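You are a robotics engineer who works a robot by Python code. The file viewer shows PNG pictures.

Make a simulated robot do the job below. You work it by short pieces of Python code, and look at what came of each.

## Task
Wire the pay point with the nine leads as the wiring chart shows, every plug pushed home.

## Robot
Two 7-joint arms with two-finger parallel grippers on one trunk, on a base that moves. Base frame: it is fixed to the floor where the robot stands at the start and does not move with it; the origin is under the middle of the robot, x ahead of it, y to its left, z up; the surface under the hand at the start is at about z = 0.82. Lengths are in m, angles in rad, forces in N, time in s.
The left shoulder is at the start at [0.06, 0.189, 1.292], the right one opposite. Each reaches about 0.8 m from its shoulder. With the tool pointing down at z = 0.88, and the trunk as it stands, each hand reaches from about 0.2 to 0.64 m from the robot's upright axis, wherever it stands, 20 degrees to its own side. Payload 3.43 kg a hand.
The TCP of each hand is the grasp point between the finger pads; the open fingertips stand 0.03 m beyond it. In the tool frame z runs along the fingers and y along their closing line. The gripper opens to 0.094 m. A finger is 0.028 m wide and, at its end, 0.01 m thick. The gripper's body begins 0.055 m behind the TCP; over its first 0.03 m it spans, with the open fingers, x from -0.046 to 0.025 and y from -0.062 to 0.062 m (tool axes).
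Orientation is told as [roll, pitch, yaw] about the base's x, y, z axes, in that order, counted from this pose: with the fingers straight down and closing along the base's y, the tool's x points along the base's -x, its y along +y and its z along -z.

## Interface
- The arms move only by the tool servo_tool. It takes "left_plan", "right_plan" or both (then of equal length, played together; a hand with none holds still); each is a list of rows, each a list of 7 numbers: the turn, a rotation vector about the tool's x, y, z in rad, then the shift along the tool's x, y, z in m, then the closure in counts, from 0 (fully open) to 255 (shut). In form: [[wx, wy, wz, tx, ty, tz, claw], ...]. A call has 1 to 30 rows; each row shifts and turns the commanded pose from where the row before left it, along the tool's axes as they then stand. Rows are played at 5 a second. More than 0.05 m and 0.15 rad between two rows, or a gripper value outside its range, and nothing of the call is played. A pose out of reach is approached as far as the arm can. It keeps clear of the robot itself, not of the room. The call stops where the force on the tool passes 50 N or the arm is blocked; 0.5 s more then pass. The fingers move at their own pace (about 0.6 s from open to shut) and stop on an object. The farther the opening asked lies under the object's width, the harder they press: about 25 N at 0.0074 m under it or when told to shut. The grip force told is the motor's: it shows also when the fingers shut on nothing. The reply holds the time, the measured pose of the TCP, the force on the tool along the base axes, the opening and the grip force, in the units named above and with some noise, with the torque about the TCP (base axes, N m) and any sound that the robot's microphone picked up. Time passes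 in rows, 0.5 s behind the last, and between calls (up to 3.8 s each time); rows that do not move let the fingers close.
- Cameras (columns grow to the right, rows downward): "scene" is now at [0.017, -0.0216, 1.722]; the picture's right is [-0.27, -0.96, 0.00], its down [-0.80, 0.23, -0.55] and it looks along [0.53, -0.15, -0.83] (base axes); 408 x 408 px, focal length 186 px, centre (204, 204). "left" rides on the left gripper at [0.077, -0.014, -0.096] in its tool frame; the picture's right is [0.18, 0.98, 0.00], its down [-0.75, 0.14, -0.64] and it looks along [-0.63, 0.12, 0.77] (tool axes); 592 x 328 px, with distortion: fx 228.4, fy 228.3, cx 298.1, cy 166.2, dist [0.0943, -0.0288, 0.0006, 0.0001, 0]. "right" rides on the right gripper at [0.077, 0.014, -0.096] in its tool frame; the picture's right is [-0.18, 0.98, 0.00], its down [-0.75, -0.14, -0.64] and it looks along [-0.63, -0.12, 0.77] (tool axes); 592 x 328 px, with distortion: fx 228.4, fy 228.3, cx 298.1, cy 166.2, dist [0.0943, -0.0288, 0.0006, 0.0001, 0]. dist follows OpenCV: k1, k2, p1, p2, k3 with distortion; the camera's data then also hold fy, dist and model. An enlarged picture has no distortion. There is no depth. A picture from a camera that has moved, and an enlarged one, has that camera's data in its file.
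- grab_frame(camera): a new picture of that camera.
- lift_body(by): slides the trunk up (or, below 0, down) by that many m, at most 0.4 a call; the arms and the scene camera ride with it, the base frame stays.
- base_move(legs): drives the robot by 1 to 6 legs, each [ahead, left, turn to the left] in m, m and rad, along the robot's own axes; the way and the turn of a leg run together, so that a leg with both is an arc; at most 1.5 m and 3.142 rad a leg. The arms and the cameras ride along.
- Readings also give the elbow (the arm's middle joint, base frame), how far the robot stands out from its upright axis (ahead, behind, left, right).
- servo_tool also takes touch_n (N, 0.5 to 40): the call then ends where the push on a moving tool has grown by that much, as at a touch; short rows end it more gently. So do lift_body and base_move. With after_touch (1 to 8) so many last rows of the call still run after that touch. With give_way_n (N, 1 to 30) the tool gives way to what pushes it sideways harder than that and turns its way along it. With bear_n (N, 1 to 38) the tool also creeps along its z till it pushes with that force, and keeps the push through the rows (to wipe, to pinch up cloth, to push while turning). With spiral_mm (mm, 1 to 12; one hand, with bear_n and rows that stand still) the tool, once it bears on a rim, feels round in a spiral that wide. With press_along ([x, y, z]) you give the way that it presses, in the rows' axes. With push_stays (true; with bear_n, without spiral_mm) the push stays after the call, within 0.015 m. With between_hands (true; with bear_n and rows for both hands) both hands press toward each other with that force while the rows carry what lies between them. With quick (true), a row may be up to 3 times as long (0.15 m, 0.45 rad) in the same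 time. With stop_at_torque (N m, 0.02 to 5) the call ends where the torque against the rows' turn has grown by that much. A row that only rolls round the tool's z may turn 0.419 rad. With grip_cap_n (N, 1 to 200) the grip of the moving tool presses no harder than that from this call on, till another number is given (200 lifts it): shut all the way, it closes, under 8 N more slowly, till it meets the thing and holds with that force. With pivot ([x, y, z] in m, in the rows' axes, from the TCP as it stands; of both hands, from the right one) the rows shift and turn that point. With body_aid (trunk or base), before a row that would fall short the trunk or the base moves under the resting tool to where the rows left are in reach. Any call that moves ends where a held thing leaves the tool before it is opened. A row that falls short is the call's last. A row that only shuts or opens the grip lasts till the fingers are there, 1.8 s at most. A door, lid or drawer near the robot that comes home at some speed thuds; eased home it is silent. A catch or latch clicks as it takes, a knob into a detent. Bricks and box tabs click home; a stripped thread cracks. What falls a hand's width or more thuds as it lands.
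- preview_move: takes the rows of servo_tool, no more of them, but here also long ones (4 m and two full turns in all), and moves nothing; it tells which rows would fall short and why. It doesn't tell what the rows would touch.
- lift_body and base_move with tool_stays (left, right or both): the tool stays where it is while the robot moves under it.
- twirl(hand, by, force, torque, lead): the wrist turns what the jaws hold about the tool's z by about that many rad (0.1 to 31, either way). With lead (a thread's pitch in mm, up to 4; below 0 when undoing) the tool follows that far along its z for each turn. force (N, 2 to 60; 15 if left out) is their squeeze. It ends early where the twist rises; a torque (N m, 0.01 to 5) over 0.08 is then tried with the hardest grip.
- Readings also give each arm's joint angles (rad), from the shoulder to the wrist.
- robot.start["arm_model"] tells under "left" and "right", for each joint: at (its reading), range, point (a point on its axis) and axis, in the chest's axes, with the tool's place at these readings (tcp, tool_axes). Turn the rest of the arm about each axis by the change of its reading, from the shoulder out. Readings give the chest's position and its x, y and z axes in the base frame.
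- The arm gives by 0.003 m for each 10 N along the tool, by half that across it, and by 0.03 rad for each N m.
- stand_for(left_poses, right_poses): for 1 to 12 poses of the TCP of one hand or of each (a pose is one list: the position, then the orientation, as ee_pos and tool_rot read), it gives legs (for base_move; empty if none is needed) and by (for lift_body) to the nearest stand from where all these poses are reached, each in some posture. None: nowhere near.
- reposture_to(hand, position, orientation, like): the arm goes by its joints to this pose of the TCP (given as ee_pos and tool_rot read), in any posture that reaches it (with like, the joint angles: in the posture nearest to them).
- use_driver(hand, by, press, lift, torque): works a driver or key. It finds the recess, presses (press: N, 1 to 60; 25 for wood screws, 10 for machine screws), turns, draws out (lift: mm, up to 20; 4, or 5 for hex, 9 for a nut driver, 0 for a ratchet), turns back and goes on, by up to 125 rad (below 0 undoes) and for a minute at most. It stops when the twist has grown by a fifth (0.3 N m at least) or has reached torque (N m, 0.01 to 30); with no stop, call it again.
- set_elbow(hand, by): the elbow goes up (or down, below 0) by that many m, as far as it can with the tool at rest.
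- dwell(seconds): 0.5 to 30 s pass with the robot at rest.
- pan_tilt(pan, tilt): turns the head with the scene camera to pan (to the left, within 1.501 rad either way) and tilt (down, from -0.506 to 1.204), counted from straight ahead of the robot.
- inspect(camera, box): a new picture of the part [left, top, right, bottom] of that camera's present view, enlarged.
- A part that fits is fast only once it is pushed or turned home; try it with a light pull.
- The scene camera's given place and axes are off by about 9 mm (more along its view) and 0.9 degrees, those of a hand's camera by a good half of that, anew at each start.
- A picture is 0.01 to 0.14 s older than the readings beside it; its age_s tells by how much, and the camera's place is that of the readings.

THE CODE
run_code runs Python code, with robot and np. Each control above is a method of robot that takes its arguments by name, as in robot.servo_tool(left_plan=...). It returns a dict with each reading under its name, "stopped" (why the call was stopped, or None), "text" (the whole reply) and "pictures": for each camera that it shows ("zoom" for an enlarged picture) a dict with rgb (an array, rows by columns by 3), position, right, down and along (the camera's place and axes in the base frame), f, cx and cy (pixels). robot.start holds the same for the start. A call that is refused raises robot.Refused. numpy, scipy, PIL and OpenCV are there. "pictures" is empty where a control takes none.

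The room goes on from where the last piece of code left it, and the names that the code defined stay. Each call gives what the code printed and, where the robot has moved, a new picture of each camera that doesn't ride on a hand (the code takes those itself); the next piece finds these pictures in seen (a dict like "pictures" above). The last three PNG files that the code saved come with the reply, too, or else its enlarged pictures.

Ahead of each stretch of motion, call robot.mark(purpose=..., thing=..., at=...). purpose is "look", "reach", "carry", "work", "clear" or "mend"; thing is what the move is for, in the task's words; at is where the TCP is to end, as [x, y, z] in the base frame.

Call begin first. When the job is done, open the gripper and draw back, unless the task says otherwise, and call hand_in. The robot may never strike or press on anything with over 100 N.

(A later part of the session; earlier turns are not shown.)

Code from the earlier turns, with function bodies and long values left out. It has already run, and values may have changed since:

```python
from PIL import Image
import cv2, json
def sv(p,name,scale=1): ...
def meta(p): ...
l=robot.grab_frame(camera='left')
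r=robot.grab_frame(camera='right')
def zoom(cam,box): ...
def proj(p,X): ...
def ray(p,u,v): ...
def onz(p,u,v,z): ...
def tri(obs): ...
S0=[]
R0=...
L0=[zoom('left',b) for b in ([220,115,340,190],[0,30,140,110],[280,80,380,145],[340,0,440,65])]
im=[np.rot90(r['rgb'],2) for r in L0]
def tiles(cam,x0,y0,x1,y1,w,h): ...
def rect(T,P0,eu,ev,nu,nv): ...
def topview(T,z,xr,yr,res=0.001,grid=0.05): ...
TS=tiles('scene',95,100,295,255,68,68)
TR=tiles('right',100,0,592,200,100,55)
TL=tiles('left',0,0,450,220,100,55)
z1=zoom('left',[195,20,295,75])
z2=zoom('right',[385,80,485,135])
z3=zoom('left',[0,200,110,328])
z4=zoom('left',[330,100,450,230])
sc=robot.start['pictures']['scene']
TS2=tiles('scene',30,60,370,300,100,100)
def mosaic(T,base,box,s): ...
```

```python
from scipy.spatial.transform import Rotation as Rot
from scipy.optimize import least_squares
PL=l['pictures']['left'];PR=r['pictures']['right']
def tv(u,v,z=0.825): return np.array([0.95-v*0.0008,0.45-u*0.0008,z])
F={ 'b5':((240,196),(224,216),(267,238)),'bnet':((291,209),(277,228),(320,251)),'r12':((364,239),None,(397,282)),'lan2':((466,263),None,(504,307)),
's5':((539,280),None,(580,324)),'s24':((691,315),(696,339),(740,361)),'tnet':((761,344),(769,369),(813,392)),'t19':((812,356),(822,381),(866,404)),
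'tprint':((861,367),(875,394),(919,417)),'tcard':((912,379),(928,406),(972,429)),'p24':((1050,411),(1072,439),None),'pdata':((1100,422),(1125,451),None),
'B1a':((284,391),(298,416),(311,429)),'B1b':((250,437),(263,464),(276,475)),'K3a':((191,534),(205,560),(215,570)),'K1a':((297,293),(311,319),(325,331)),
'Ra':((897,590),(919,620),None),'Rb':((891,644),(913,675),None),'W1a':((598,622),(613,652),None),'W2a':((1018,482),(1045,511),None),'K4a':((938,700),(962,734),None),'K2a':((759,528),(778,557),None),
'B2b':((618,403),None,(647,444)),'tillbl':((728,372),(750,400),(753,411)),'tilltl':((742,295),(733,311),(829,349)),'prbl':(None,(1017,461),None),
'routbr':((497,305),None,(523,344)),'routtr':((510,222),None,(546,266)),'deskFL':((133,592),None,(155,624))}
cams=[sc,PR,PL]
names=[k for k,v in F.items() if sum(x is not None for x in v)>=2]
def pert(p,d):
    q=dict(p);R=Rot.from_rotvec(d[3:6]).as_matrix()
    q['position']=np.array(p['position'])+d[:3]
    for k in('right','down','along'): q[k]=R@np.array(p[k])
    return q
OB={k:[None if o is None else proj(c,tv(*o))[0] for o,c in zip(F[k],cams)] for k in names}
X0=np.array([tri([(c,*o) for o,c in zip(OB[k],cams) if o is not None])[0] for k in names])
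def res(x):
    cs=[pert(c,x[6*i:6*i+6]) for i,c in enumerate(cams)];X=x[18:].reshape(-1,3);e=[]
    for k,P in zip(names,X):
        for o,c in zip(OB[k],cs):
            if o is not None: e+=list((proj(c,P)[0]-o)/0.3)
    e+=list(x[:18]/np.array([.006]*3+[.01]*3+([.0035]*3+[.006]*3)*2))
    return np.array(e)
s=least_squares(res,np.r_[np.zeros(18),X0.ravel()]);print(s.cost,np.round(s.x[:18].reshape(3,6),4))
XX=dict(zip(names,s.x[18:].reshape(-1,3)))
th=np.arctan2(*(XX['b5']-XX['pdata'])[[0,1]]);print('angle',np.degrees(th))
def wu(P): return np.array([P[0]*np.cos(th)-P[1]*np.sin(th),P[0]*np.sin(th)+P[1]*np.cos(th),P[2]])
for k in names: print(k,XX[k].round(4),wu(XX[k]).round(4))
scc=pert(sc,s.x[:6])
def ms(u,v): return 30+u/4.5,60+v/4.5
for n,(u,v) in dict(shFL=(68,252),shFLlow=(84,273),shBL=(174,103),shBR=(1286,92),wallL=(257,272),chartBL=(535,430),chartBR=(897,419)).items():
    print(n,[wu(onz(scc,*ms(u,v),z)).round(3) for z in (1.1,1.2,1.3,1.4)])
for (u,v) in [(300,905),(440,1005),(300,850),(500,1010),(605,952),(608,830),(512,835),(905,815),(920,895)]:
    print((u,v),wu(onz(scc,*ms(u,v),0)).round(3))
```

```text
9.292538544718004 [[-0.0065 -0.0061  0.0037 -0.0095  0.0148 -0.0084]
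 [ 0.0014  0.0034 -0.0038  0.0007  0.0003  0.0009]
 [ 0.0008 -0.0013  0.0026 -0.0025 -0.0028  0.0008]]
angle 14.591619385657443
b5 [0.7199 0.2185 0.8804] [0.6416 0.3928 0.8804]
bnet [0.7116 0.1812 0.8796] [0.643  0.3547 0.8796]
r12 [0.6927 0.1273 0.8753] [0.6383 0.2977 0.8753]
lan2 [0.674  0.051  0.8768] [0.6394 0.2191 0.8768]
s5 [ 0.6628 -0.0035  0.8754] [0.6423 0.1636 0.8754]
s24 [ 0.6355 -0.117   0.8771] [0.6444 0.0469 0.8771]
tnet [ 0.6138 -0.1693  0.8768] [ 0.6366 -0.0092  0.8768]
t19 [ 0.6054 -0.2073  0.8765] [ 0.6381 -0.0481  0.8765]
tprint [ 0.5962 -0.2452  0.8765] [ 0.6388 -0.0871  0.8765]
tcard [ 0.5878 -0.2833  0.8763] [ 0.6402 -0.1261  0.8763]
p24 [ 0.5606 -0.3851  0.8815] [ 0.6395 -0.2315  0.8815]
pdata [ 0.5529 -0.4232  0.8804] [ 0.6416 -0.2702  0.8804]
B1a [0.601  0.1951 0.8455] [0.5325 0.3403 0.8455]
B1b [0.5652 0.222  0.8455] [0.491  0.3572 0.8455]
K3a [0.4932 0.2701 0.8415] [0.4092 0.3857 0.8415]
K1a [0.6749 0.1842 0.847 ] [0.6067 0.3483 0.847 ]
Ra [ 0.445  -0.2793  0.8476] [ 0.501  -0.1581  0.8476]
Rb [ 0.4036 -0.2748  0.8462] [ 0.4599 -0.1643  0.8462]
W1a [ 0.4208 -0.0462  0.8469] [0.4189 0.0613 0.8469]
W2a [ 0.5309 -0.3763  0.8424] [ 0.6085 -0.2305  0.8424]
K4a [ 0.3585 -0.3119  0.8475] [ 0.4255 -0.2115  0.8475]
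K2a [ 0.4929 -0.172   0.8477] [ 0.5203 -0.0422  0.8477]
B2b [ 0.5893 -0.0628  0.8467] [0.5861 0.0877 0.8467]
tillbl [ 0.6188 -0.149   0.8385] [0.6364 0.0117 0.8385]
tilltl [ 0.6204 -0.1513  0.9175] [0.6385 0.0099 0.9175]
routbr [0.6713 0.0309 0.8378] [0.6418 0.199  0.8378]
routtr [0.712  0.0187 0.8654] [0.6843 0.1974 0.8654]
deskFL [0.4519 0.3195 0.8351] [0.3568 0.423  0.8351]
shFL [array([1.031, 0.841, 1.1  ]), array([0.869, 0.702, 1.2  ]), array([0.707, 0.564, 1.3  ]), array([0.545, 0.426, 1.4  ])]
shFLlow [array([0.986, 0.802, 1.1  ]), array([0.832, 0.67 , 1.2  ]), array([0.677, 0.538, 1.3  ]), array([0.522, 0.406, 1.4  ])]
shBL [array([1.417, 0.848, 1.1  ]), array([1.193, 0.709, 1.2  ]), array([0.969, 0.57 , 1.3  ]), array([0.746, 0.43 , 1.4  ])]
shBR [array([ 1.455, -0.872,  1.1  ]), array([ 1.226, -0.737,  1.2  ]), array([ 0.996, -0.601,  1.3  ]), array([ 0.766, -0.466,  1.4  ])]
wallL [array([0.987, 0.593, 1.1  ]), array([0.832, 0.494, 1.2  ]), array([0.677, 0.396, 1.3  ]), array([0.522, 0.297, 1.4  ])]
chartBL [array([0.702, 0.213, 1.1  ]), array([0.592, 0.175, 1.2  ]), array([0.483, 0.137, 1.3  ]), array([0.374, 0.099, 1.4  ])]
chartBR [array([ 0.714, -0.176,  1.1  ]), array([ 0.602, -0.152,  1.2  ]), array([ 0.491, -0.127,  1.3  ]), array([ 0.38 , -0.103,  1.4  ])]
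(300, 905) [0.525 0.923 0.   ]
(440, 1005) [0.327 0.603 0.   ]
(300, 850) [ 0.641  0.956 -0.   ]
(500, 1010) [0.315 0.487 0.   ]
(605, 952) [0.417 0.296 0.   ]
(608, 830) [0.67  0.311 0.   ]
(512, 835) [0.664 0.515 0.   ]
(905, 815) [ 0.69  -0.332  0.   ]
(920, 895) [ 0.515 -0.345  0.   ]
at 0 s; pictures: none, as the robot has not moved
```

```python
R0m=np.diag([-1.,1,-1])
def rpy2R(r): return Rot.from_euler('xyz',r).as_matrix()@R0m
def R2rpy(R): return Rot.from_matrix(R@R0m.T).as_euler('xyz')
print(l.keys()); print(l['text'])
def camtool(p,pos,rot):
    R=rpy2R(rot);q=dict(p)
    q['position']=R.T@(np.array(p['position'])-np.array(pos))
    for k in('right','down','along'): q[k]=R.T@np.array(p[k])
    return q
st=robot.start
cl=camtool(PL,st['left_ee_pos'],st['left_tool_rot']);cr=camtool(PR,st['right_ee_pos'],st['right_tool_rot'])
print(meta(cl));print(meta(cr))
ims=[];FZ={}
for nm,c in(('left',cl),('right',cr)):
    row=[]
    for sy in(-1,1):
        pts=np.array([[-.014,sy*.047,.03],[.014,sy*.047,.03],[.014,sy*.057,.03],[.014,sy*.047,0],[-.014,sy*.047,0]])
        q=proj(c,pts);m=q[:3].mean(0)+[0,8]
        z=zoom(nm,[m[0]-63,m[1]-35,m[0]+63,m[1]+35]);FZ[nm,sy]=z
        zt=camtool(z,st[nm+'_ee_pos'],st[nm+'_tool_rot'])
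        im=cv2.resize((255*(z['rgb']/255.)**0.6).astype(np.uint8),None,fx=1.4,fy=1.4,interpolation=cv2.INTER_CUBIC)
        for u,v in proj(zt,pts): cv2.circle(im,(int(u*1.4),int(v*1.4)),3,(255,0,0),-1)
        row.append(im)
    ims.append(np.hstack(row))
Image.fromarray(np.vstack(ims)).save('a.png')
for i in range(3): print(meta(robot.grab_frame(camera='left')['pictures']['left']))
```

```text
dict_keys(['stopped', 'text', 'taken', 'pictures'])
taken
{'position': [0.0764, -0.0145, -0.096], 'right': [0.1821, 0.9833, -0.0006], 'down': [-0.7528, 0.139, -0.6434], 'along': [-0.6326, 0.1177, 0.7656], 'f': 228.4, 'cx': 298.1, 'cy': 166.2, 'fy': 228.3, 'dist': [0.0943, -0.0288, 0.0006, 0.0001, 0.0], 'model': 'radial', 'age_s': 0.046}
{'position': [0.0773, 0.0138, -0.0954], 'right': [-0.1847, 0.9828, 0.0008], 'down': [-0.7537, -0.1411, -0.642], 'along': [-0.6308, -0.1192, 0.7667], 'f': 228.4, 'cx': 298.1, 'cy': 166.2, 'fy': 228.3, 'dist': [0.0943, -0.0288, 0.0006, 0.0001, 0.0], 'model': 'radial', 'age_s': 0.037}
{'position': [0.4103, 0.1039, 1.2646], 'right': [-0.1831, 0.9831, -0.0002], 'down': [0.7533, 0.1404, 0.6425], 'along': [0.6317, 0.1176, -0.7663], 'f': 228.4, 'cx': 298.1, 'cy': 166.2, 'fy': 228.3, 'dist': [0.0943, -0.0288, 0.0006, 0.0001, 0.0], 'model': 'radial', 'age_s': 0.046}
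{'position': [0.4103, 0.1039, 1.2646], 'right': [-0.1831, 0.9831, -0.0002], 'down': [0.7533, 0.1404, 0.6425], 'along': [0.6317, 0.1176, -0.7663], 'f': 228.4, 'cx': 298.1, 'cy': 166.2, 'fy': 228.3, 'dist': [0.0943, -0.0288, 0.0006, 0.0001, 0.0], 'model': 'radial', 'age_s': 0.046}
{'position': [0.4103, 0.1039, 1.2646], 'right': [-0.1831, 0.9831, -0.0002], 'down': [0.7533, 0.1404, 0.6425], 'along': [0.6317, 0.1176, -0.7663], 'f': 228.4, 'cx': 298.1, 'cy': 166.2, 'fy': 228.3, 'dist': [0.0943, -0.0288, 0.0006, 0.0001, 0.0], 'model': 'radial', 'age_s': 0.046}
at 0 s; pictures: a.png
```

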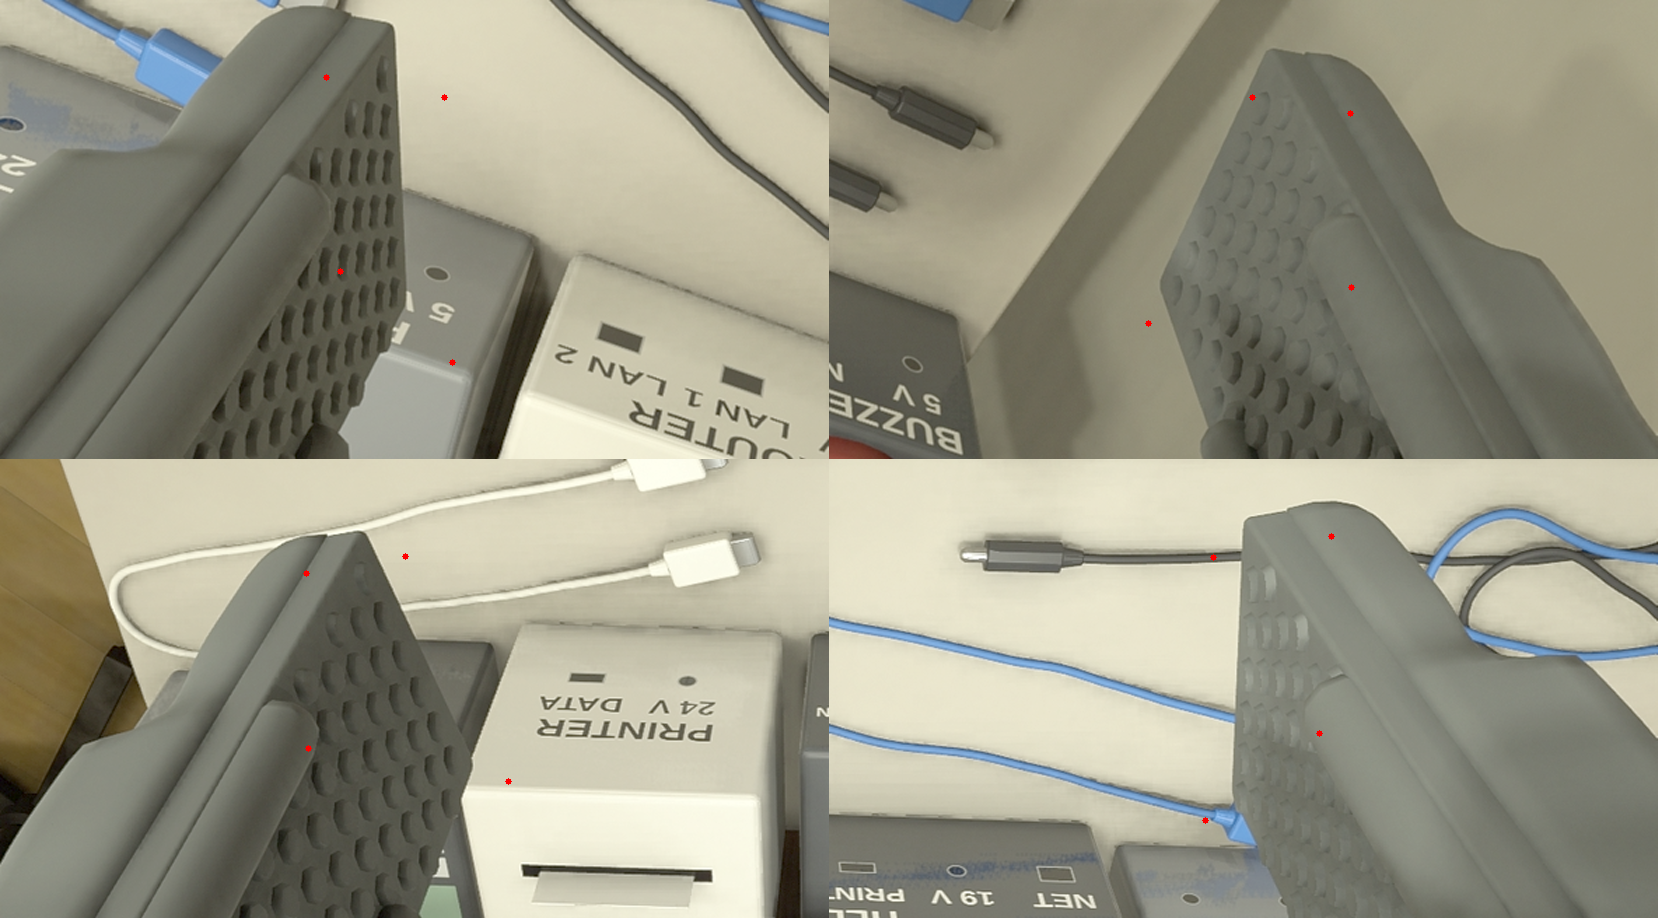

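```python
LOG=[]
def brief(r,h=None):
    s='t=%.1f stopped=%s'%(r.get('clock',-1),r['stopped'])
    for hh in ([h] if h else ['left','right']):
        s+='\n %s pos %s rot %s F %s M %s gap %.4f grip %.1f q %s'%(hh,r[hh+'_ee_pos'],r[hh+'_tool_rot'],r[hh+'_ft_force'],r[hh+'_moment'],r[hh+'_finger_gap'],r[hh+'_grasp_force'],r[hh+'_joint angles'])
    print(s)
START=dict(TS=TS,TR=TR,TL=TL,PL=PL,PR=PR,sc=sc)
robot.mark(purpose='reach',thing='black lead for the 5 V line',at=[0.487,0.118,1.168])
last=robot.base_move(legs=[[0.07,-0.015,-0.254]],tool_stays='left')
print(last['text']); print(last['pictures'].keys())
```

```text
clock: 2.9
left_ee_pos: [0.4869, 0.1162, 1.1682]
left_tool_rot: [0.001, 0.005, -0.001]
left_ft_force: [0.0, -0.9, 0.1]
left_moment: [0.0, -0.01, -0.03]
left_finger_gap: 0.0941
left_grasp_force: 0.0
left_joint angles: [0.171, 0.195, 0.258, 2.077, 0.0, 0.613, 0.08]
left_elbow: [0.3054, 0.1318, 1.5742]
right_ee_pos: [0.319, -0.3553, 1.2668]
right_tool_rot: [0.0, 0.001, -0.255]
right_ft_force: [-0.6, -0.5, 0.0]
right_moment: [-0.03, -0.01, 0.02]
right_finger_gap: 0.0939
right_grasp_force: 0.1
right_joint angles: [0.251, -0.087, 0.173, 2.122, 0.0, 0.935, -0.251]
right_elbow: [0.1091, -0.2374, 1.6075]
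trunk travel left (down, up): [-0.864, 0.126]
robot x, y, heading: [0.0652, -0.0246, -0.264]
stands out: [0.419, 0.256, 0.306, 0.319]
chest position: [0.0699, -0.0247, 1.2919]
chest axes: [[0.9678, -0.2518, -0.0007], [0.2518, 0.9678, -0.0001], [0.0007, -0.0001, 1.0]]
head pan, tilt: [-0.274, 0.986]
dict_keys([])
at 3 s; pictures: scene
```

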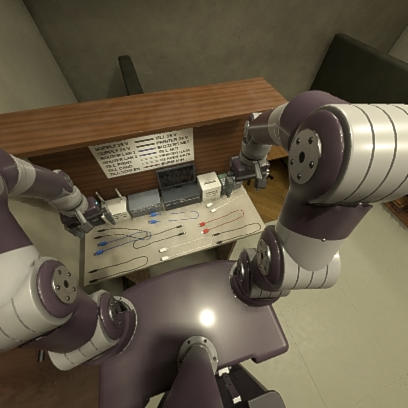

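```python
V1=dict(sc=seen['scene'],TS=tiles('scene',70,150,270,280,68,68),PR=robot.grab_frame(camera='right')['pictures']['right'],TR=tiles('right',100,0,592,200,100,55),last=last)
TH=np.radians(14.6)
ew=np.array([np.cos(TH),-np.sin(TH),0]);eu=np.array([np.sin(TH),np.cos(TH),0]);ez=np.array([0,0,1.])
def W(w,u,z): return w*ew+u*eu+z*ez
def wu(P): P=np.array(P);return np.array([P@ew,P@eu,P[2]])
def deskview(T,z,wr=(0.33,0.80),ur=(-0.55,0.47),res=0.00065,grid=0.05,gam=1.0):
    nu=int((ur[1]-ur[0])/res);nv=int((wr[1]-wr[0])/res)
    im=rect(T,W(wr[1],ur[1],z),-res*eu,-res*ew,nu,nv).copy()
    if gam!=1: im=(255*(im/255.)**gam).astype(np.uint8)
    if grid:
        for y in np.arange(np.ceil(ur[0]/grid)*grid,ur[1],grid):
            u=int(round((ur[1]-y)/res));cv2.putText(im,'%.2f'%y,(u-15,12),0,0.38,(255,255,0),1)
            for x in np.arange(np.ceil(wr[0]/grid)*grid,wr[1],grid):
                v=int(round((wr[1]-x)/res));cv2.circle(im,(u,v),1,(255,0,255),-1)
        for x in np.arange(np.ceil(wr[0]/grid)*grid,wr[1],grid):
            v=int(round((wr[1]-x)/res));cv2.putText(im,'%.2f'%x,(0,v+4),0,0.38,(255,255,0),1)
    return im
Image.fromarray(deskview(V1['TS'],0.835)).save('a.png')
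Image.fromarray(deskview(V1['TR'],0.835)).save('b.png')
z=zoom('scene',[85,115,200,175]);sv(z,'c.png',2)
```

```text
at 3 s; pictures: a.png, b.png, c.png
```

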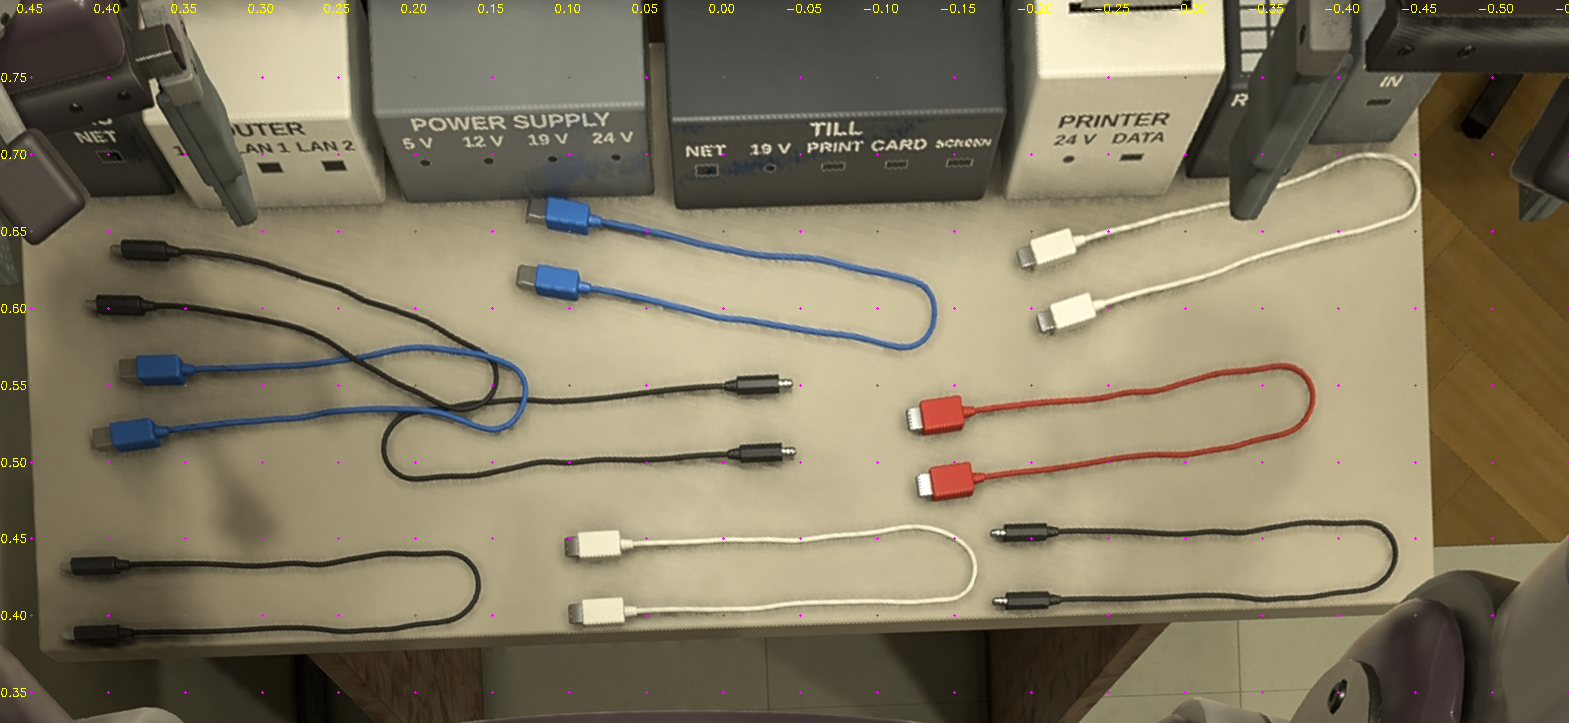

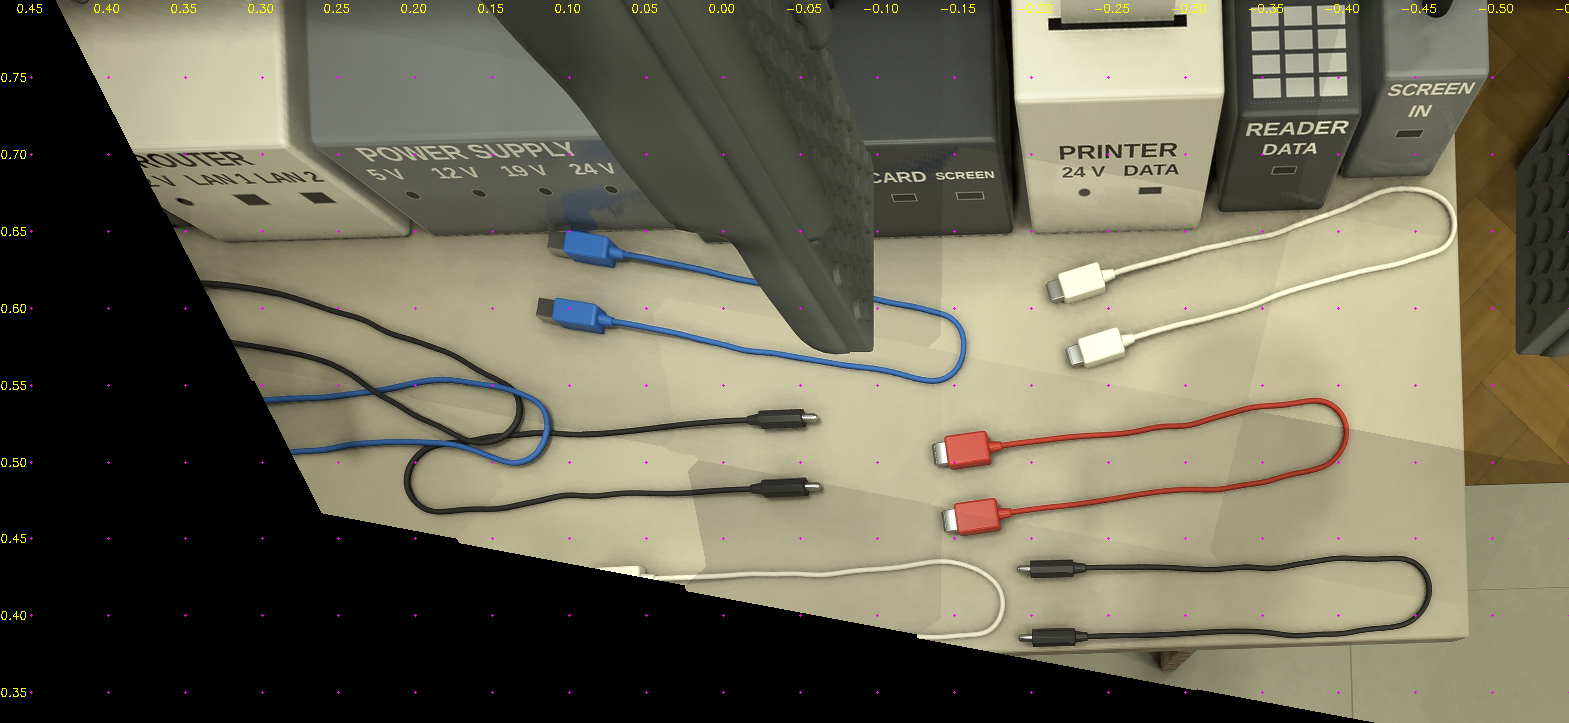

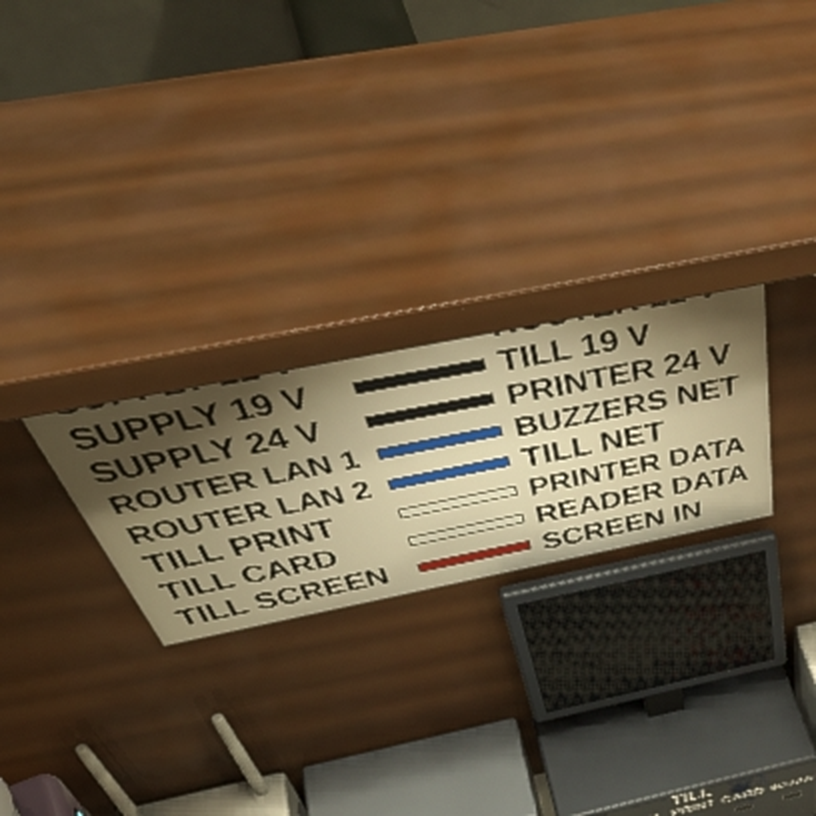

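```python
AM=robot.start['arm_model']
def fk(h,q):
    m=AM[h];R=np.eye(3);t=np.zeros(3);pts=[]
    for i in range(7):
        a=np.array(m['axis'][i]);p=np.array(m['point'][i]);Ri=Rot.from_rotvec(a/np.linalg.norm(a)*(q[i]-m['at'][i])).as_matrix()
        pts.append(R@p+t)
        t=R@(p-Ri@p)+t;R=R@Ri
    return R@np.array(m['tcp'])+t,R@np.array(m['tool_axes']).T,pts
def ik(h,P,Rt,chest,Rc,q0):
    p=Rc.T@(P-chest);Rr=Rc.T@Rt;rg=np.array(AM[h]['range'])
    def f(q):
        a,B,_=fk(h,q);return np.r_[(a-p)*10,Rot.from_matrix(B@Rr.T).as_rotvec()*2,(q-q0)*0.003]
    s=least_squares(f,np.clip(q0,rg[:,0]+.06,rg[:,1]-.06),bounds=(rg[:,0]+.05,rg[:,1]-.05))
    return s.x,np.linalg.norm(s.fun[:3])/10,np.linalg.norm(s.fun[3:6])/2
TILT=np.radians(14)
def Rof(head,tilt=TILT,roll=0):  # head: heading in the desk frame (0 = toward the devices, +90deg = left)
    return rpy2R([roll,-tilt,head-TH])
def tcp_from_tip(tip,R): return np.array(tip)-0.03*R[:,2]
Rc=np.array(last['chest axes']).T
d=np.radians
tests={'left':[('b5',.625,.395,.875,0),('s12',.625,.125,.875,0),('tnet',.62,-.01,.875,0),('t19',.62,-.05,.875,0),('K1b',.575,.37,.84,90),('K1a',.61,.35,.84,90),('K3b',.37,.39,.84,90),('B2b',.59,.09,.84,85),('W1b',.38,.06,.84,90),('K2',.48,-.04,.84,-90)],
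'right':[('scr',.665,-.43,.875,0),('rd',.64,-.35,.875,0),('s24',.625,.047,.875,0),('s19',.625,.085,.875,0),('K4b',.385,-.21,.84,90),('W2a',.61,-.23,.84,105),('W1b',.38,.06,.84,90),('K2',.48,-.04,.84,-90),('far',.62,-.44,.84,90)]}
for dz in(0,-0.14):
  print('dz',dz)
  for h in tests:
    for n,w,u,z,hd in tests[h]:
        R=Rof(d(hd));q0=np.array(last[h+'_joint angles']);q0[6]=0
        q,e,er=ik(h,tcp_from_tip(W(w,u,z),R),R,np.array(last['chest position'])+[0,0,dz],Rc,q0)
        print(h,n,q.round(2),round(e,4),round(er,3))
```

```text
dz 0
left b5 [ 0.45  1.4  -0.04  1.26 -2.8  -0.32  2.38] 0.0 0.0
left s12 [-0.13  1.14  0.33  1.28 -0.22  0.15  0.34] 0.0 0.0
left tnet [-0.42  1.23  0.27  1.14 -0.34  0.3   0.74] 0.0 0.0
left t19 [-0.5   1.41 -0.04  1.22  2.8  -0.35 -2.34] 0.0 0.0
left K1b [ 0.29  1.44 -0.01  1.29  2.53 -0.42 -1.3 ] 0.0 0.0
left K1a [ 0.23  1.51 -0.03  1.11  2.67 -0.54 -1.39] 0.0 0.0
left K3b [ 0.56  1.    0.58  1.72  0.62 -0.36  0.41] 0.0 0.0
left B2b [-0.32  1.46  0.01  1.18  2.7  -0.59 -0.96] 0.0 0.0
left W1b [-0.63  1.22  0.17  1.9   1.56 -0.2   0.65] 0.0 0.0
left K2 [-0.45  1.34 -0.01  1.68 -1.66 -0.22  0.55] 0.0 0.0
right scr [ 0.46  1.51  0.03  0.84  0.21  0.56 -0.62] 0.0 0.0
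right rd [ 0.33  1.25  0.24  1.12  0.27  0.3  -0.58] 0.0 0.0
right s24 [-0.51  1.34  0.17  1.03 -0.3   0.41  0.77] 0.0 0.0
right s19 [-0.57  1.43  0.09  0.92 -0.27  0.51  0.8 ] 0.0 0.0
right K4b [ 0.28  0.98  0.63  1.75 -1.   -0.28 -0.88] 0.0 0.0
right W2a [ 0.18  1.54 -0.02  1.02 -2.81 -0.74  0.87] 0.0 0.0
right W1b [-0.67  0.54  1.61  0.66  0.83  0.26 -1.69] 0.0 0.0
right K2 [-0.55  1.32  0.07  1.54  2.58 -0.4  -0.48] 0.0 0.0
right far [ 0.58  1.87 -0.22  0.53 -2.81 -1.04  0.82] 0.0115 0.107
dz -0.14
left b5 [ 0.45  0.93  0.18  1.34  0.23  0.49 -0.64] 0.0 0.0
left s12 [-0.13  0.79  0.25  1.54 -0.1   0.32  0.23] 0.0 0.0
left tnet [-0.42  0.88  0.21  1.39 -0.23  0.45  0.62] 0.0 0.0
left t19 [-0.5   0.95  0.17  1.31 -0.24  0.51  0.69] 0.0 0.0
left K1b [ 0.29  0.88  0.34  1.33 -0.45  0.56  1.67] 0.0 0.0
left K1a [ 0.23  1.01  0.22  1.24 -0.4   0.65  1.66] 0.0 0.0
left K3b [ 0.56  0.7   0.25  2.21  0.96 -0.25  0.05] 0.0 0.0
left B2b [-0.32  0.96  0.25  1.31 -0.37  0.72  2.09] 0.0 0.0
left W1b [-0.63  0.82  0.06  2.23  2.33 -0.27 -0.13] 0.0 0.0
left K2 [-0.45  0.49  0.83  1.37  0.59  0.4  -1.67] 0.0 0.0
right scr [ 0.46  1.11  0.08  1.09  0.18  0.66 -0.59] 0.0 0.0
right rd [ 0.33  0.89  0.22  1.36  0.18  0.45 -0.49] 0.0 0.0
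right s24 [-0.51  0.97  0.17  1.26 -0.23  0.54  0.69] 0.0 0.0
right s19 [-0.57  1.05  0.12  1.16 -0.22  0.62  0.74] 0.0 0.0
right K4b [ 0.28  0.74  0.17  2.33 -1.47 -0.24 -0.39] 0.0 0.0
right W2a [ 0.18  1.05  0.19  1.2   0.3   0.84 -2.23] 0.0 0.0
right W1b [-0.67  0.07  1.35  1.29  0.62  0.33 -1.48] 0.0 0.0
right K2 [-0.55  0.9   0.11  1.77  2.73 -0.54 -0.65] 0.0 0.0
right far [ 0.55  1.37 -0.21  1.12  0.25  0.91 -2.27] 0.0102 0.1
at 3 s; pictures: none, as the robot has not moved
```

```python
robot.mark(purpose='reach',thing='black lead for the 5 V line',at=[0.487,0.116,1.028])
last=robot.lift_body(by=-0.14); brief(last)
V2=dict(last=last,PL=robot.grab_frame(camera='left')['pictures']['left'],PR=robot.grab_frame(camera='right')['pictures']['right'],sc=robot.grab_frame(camera='scene')['pictures']['scene'],
 TS=tiles('scene',50,120,290,270,68,68),TR=tiles('right',0,0,592,200,100,55),TL=tiles('left',0,0,450,220,100,55))
z=zoom('scene',[65,55,205,155]);sv(z,'c.png',2)
Image.fromarray(deskview(V2['TL'],0.835)).save('a.png')
Image.fromarray(deskview(V2['TR'],0.835)).save('b.png')
```

```text
t=5.0 stopped=None
 left pos [0.4878, 0.1175, 1.0278] rot [0.001, 0.005, -0.001] F [0.3, 0.1, 0.6] M [-0.02, 0.02, -0.02] gap 0.0941 grip 0.1 q [0.173, 0.192, 0.274, 2.072, 0.0, 0.611, 0.08]
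 right pos [0.3163, -0.3539, 1.1273] rot [0.0, 0.001, -0.255] F [0.3, 0.2, 0.8] M [0.02, 0.01, -0.03] gap 0.0939 grip 0.0 q [0.251, -0.082, 0.168, 2.129, 0.0, 0.929, -0.251]
at 5 s; pictures: scene, c.png, a.png, b.png
```

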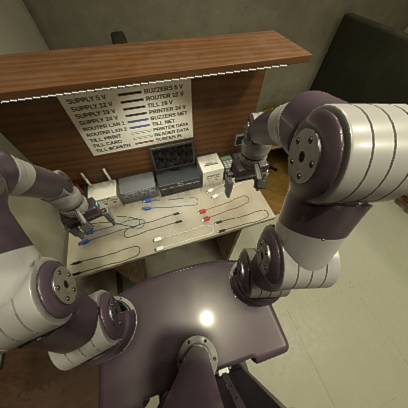

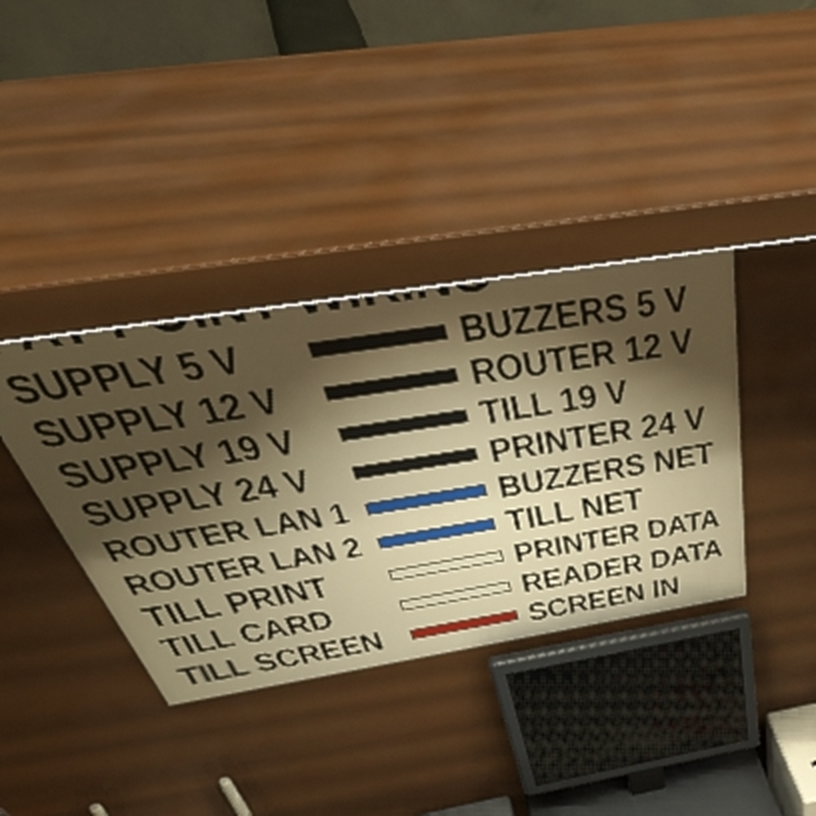

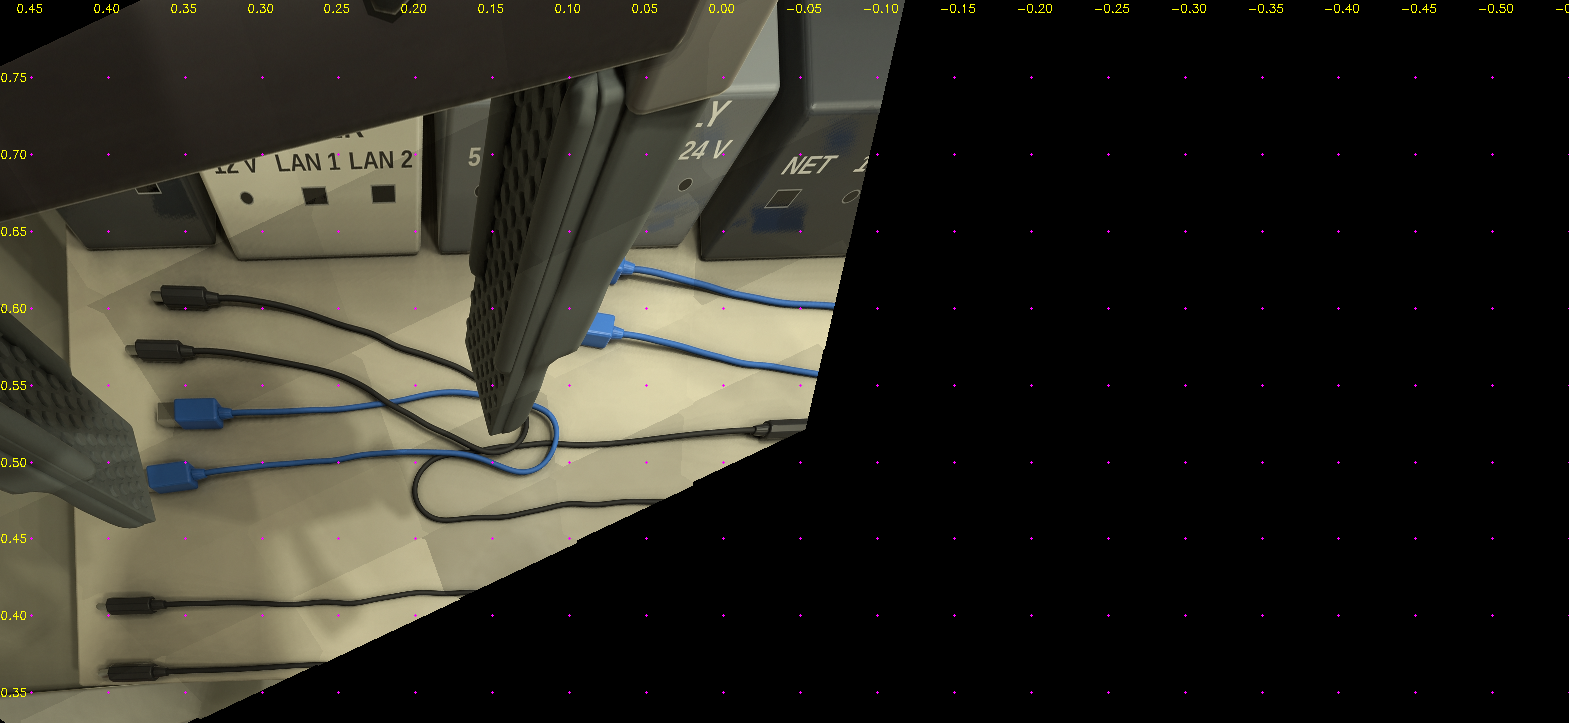

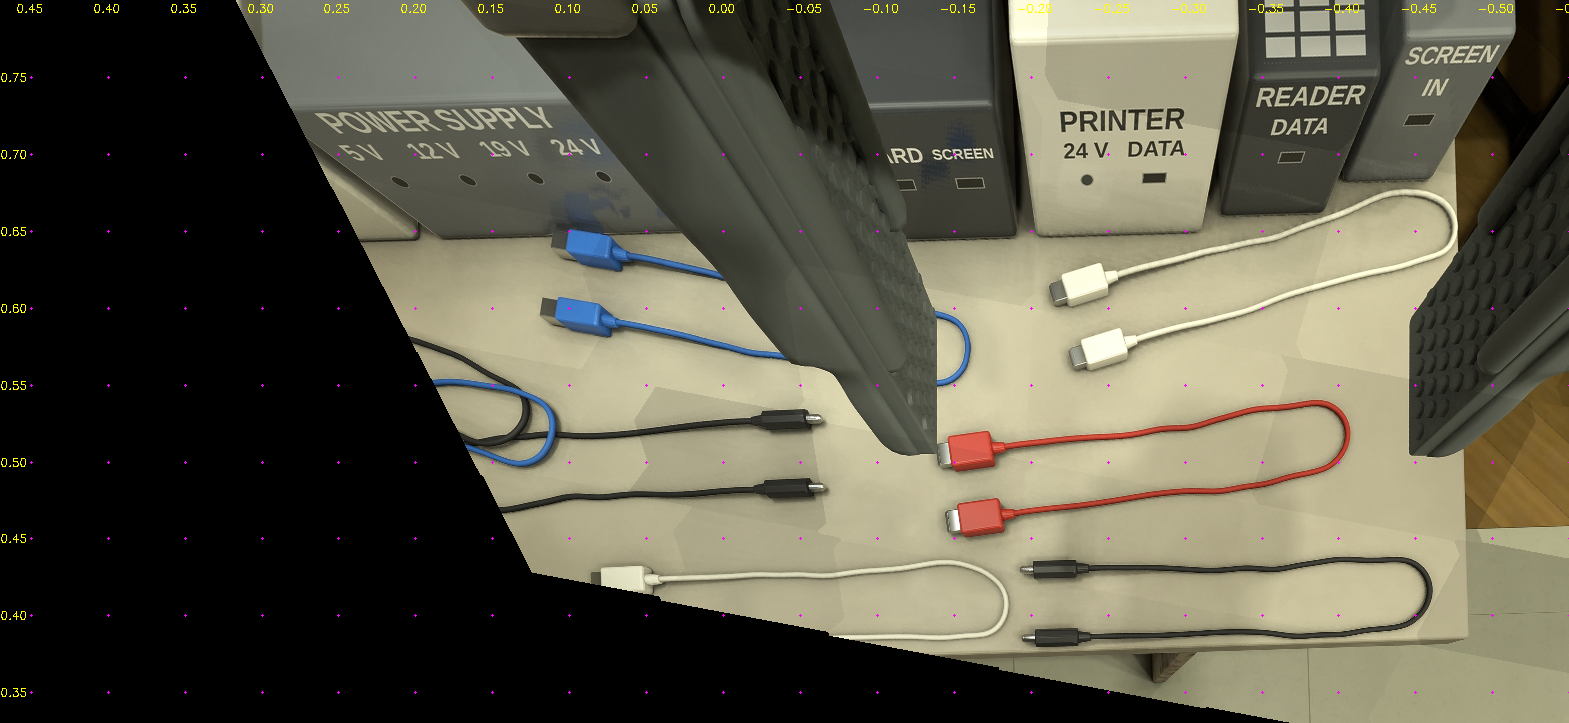

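```python
CAL={'left':np.zeros(6),'right':np.zeros(6),'scene':np.zeros(6)}
def cpose(p):
    return np.array(p['position'],float),np.c_[p['right'],p['down'],p['along']].astype(float)
def orth(R):
    U,_,Vt=np.linalg.svd(R);return U@Vt
def cor(p,cam,extra=None,cal=None):
    c=(CAL[cam] if cal is None else cal)
    if extra is not None: c=c+extra
    o,R=cpose(p);R=orth(R);q=dict(p)
    q['position']=o+R@c[:3];R=R@Rot.from_rotvec(c[3:]).as_matrix()
    q['right'],q['down'],q['along']=R.T
    return q
def rect(T,P0,eu_,ev_,nu,nv,mask=False):
    uu,vv=np.meshgrid(np.arange(nu),np.arange(nv))
    X=np.array(P0)+uu.reshape(-1,1)*np.array(eu_)+vv.reshape(-1,1)*np.array(ev_)
    out=np.zeros((nv,nu,3),np.uint8);best=np.zeros((nv,nu))
    o,R=cpose(T[0]);Y=(X-o)@R;ok=Y[:,2]>0.01;zz=np.where(ok,Y[:,2],1)
    x=np.where(ok,Y[:,0]/zz,99).reshape(nv,nu);y=np.where(ok,Y[:,1]/zz,99).reshape(nv,nu)
    for p in T:
        qx=(p['f']*x+p['cx']-0.5).astype(np.float32);qy=(p['f']*y+p['cy']-0.5).astype(np.float32)
        H,Wd=p['rgb'].shape[:2]
        m=np.minimum(np.minimum(qx,Wd-1-qx),np.minimum(qy,H-1-qy))
        s=m>best
        if not s.any(): continue
        im=cv2.remap(p['rgb'],qx,qy,cv2.INTER_CUBIC)
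        out[s]=im[s];best[s]=m[s]
    return (out,best>0) if mask else out
VIEWS={'L0':('left',START['TL']),'R0':('right',START['TR']),'S0':('scene',START['TS']),'R1':('right',V1['TR']),'S1':('scene',V1['TS']),'L2':('left',V2['TL']),'R2':('right',V2['TR']),'S2':('scene',V2['TS'])}
EXTRA={}
def VT(v): cam,T=VIEWS[v];return [cor(p,cam,EXTRA.get(v)) for p in T]
def faceview(T,w,ur,zr,res=0.0003):
    return rect(T,W(w,ur[1],zr[1]),-res*eu,-res*ez,int((ur[1]-ur[0])/res),int((zr[1]-zr[0])/res))
rows=[]
for v in VIEWS:
    im=faceview(VT(v),0.642,(-0.5,0.45),(0.82,0.94),0.0006).copy();cv2.putText(im,v,(5,20),0,0.6,(255,0,0),2);rows.append(im)
Image.fromarray(np.vstack(rows)).save('a.png')
for nm,P,rd in(('left',START['PL'],robot.start),('left',V2['PL'],V2['last']),('right',START['PR'],robot.start),('right',V1['PR'],V1['last']),('right',V2['PR'],V2['last'])):
    print(meta(camtool(P,rd[nm+'_ee_pos'],rd[nm+'_tool_rot'])))
```

```text
{'position': [0.0764, -0.0145, -0.096], 'right': [0.1821, 0.9833, -0.0006], 'down': [-0.7528, 0.139, -0.6434], 'along': [-0.6326, 0.1177, 0.7656], 'f': 228.4, 'cx': 298.1, 'cy': 166.2, 'fy': 228.3, 'dist': [0.0943, -0.0288, 0.0006, 0.0001, 0.0], 'model': 'radial', 'age_s': 0.046}
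{'position': [0.0781, -0.0159, -0.0974], 'right': [0.1841, 0.9829, 0.0024], 'down': [-0.7533, 0.1427, -0.642], 'along': [-0.6313, 0.1163, 0.7667], 'f': 228.4, 'cx': 298.1, 'cy': 166.2, 'fy': 228.3, 'dist': [0.0943, -0.0288, 0.0006, 0.0001, 0.0], 'model': 'radial', 'age_s': 0.019}
{'position': [0.0773, 0.0138, -0.0954], 'right': [-0.1847, 0.9828, 0.0008], 'down': [-0.7537, -0.1411, -0.642], 'along': [-0.6308, -0.1192, 0.7667], 'f': 228.4, 'cx': 298.1, 'cy': 166.2, 'fy': 228.3, 'dist': [0.0943, -0.0288, 0.0006, 0.0001, 0.0], 'model': 'radial', 'age_s': 0.037}
{'position': [0.0802, 0.0146, -0.097], 'right': [-0.1842, 0.983, -0.0012], 'down': [-0.7533, -0.1419, -0.6423], 'along': [-0.6314, -0.1173, 0.7666], 'f': 228.4, 'cx': 298.1, 'cy': 166.2, 'fy': 228.3, 'dist': [0.0943, -0.0288, 0.0006, 0.0001, 0.0], 'model': 'radial', 'age_s': 0.015}
{'position': [0.0764, 0.0136, -0.0964], 'right': [-0.1845, 0.9828, 0.0003], 'down': [-0.7531, -0.141, -0.6426], 'along': [-0.6315, -0.1186, 0.7662], 'f': 228.4, 'cx': 298.1, 'cy': 166.2, 'fy': 228.3, 'dist': [0.0943, -0.0288, 0.0006, 0.0001, 0.0], 'model': 'radial', 'age_s': 0.044}
at 5 s; pictures: a.png
```

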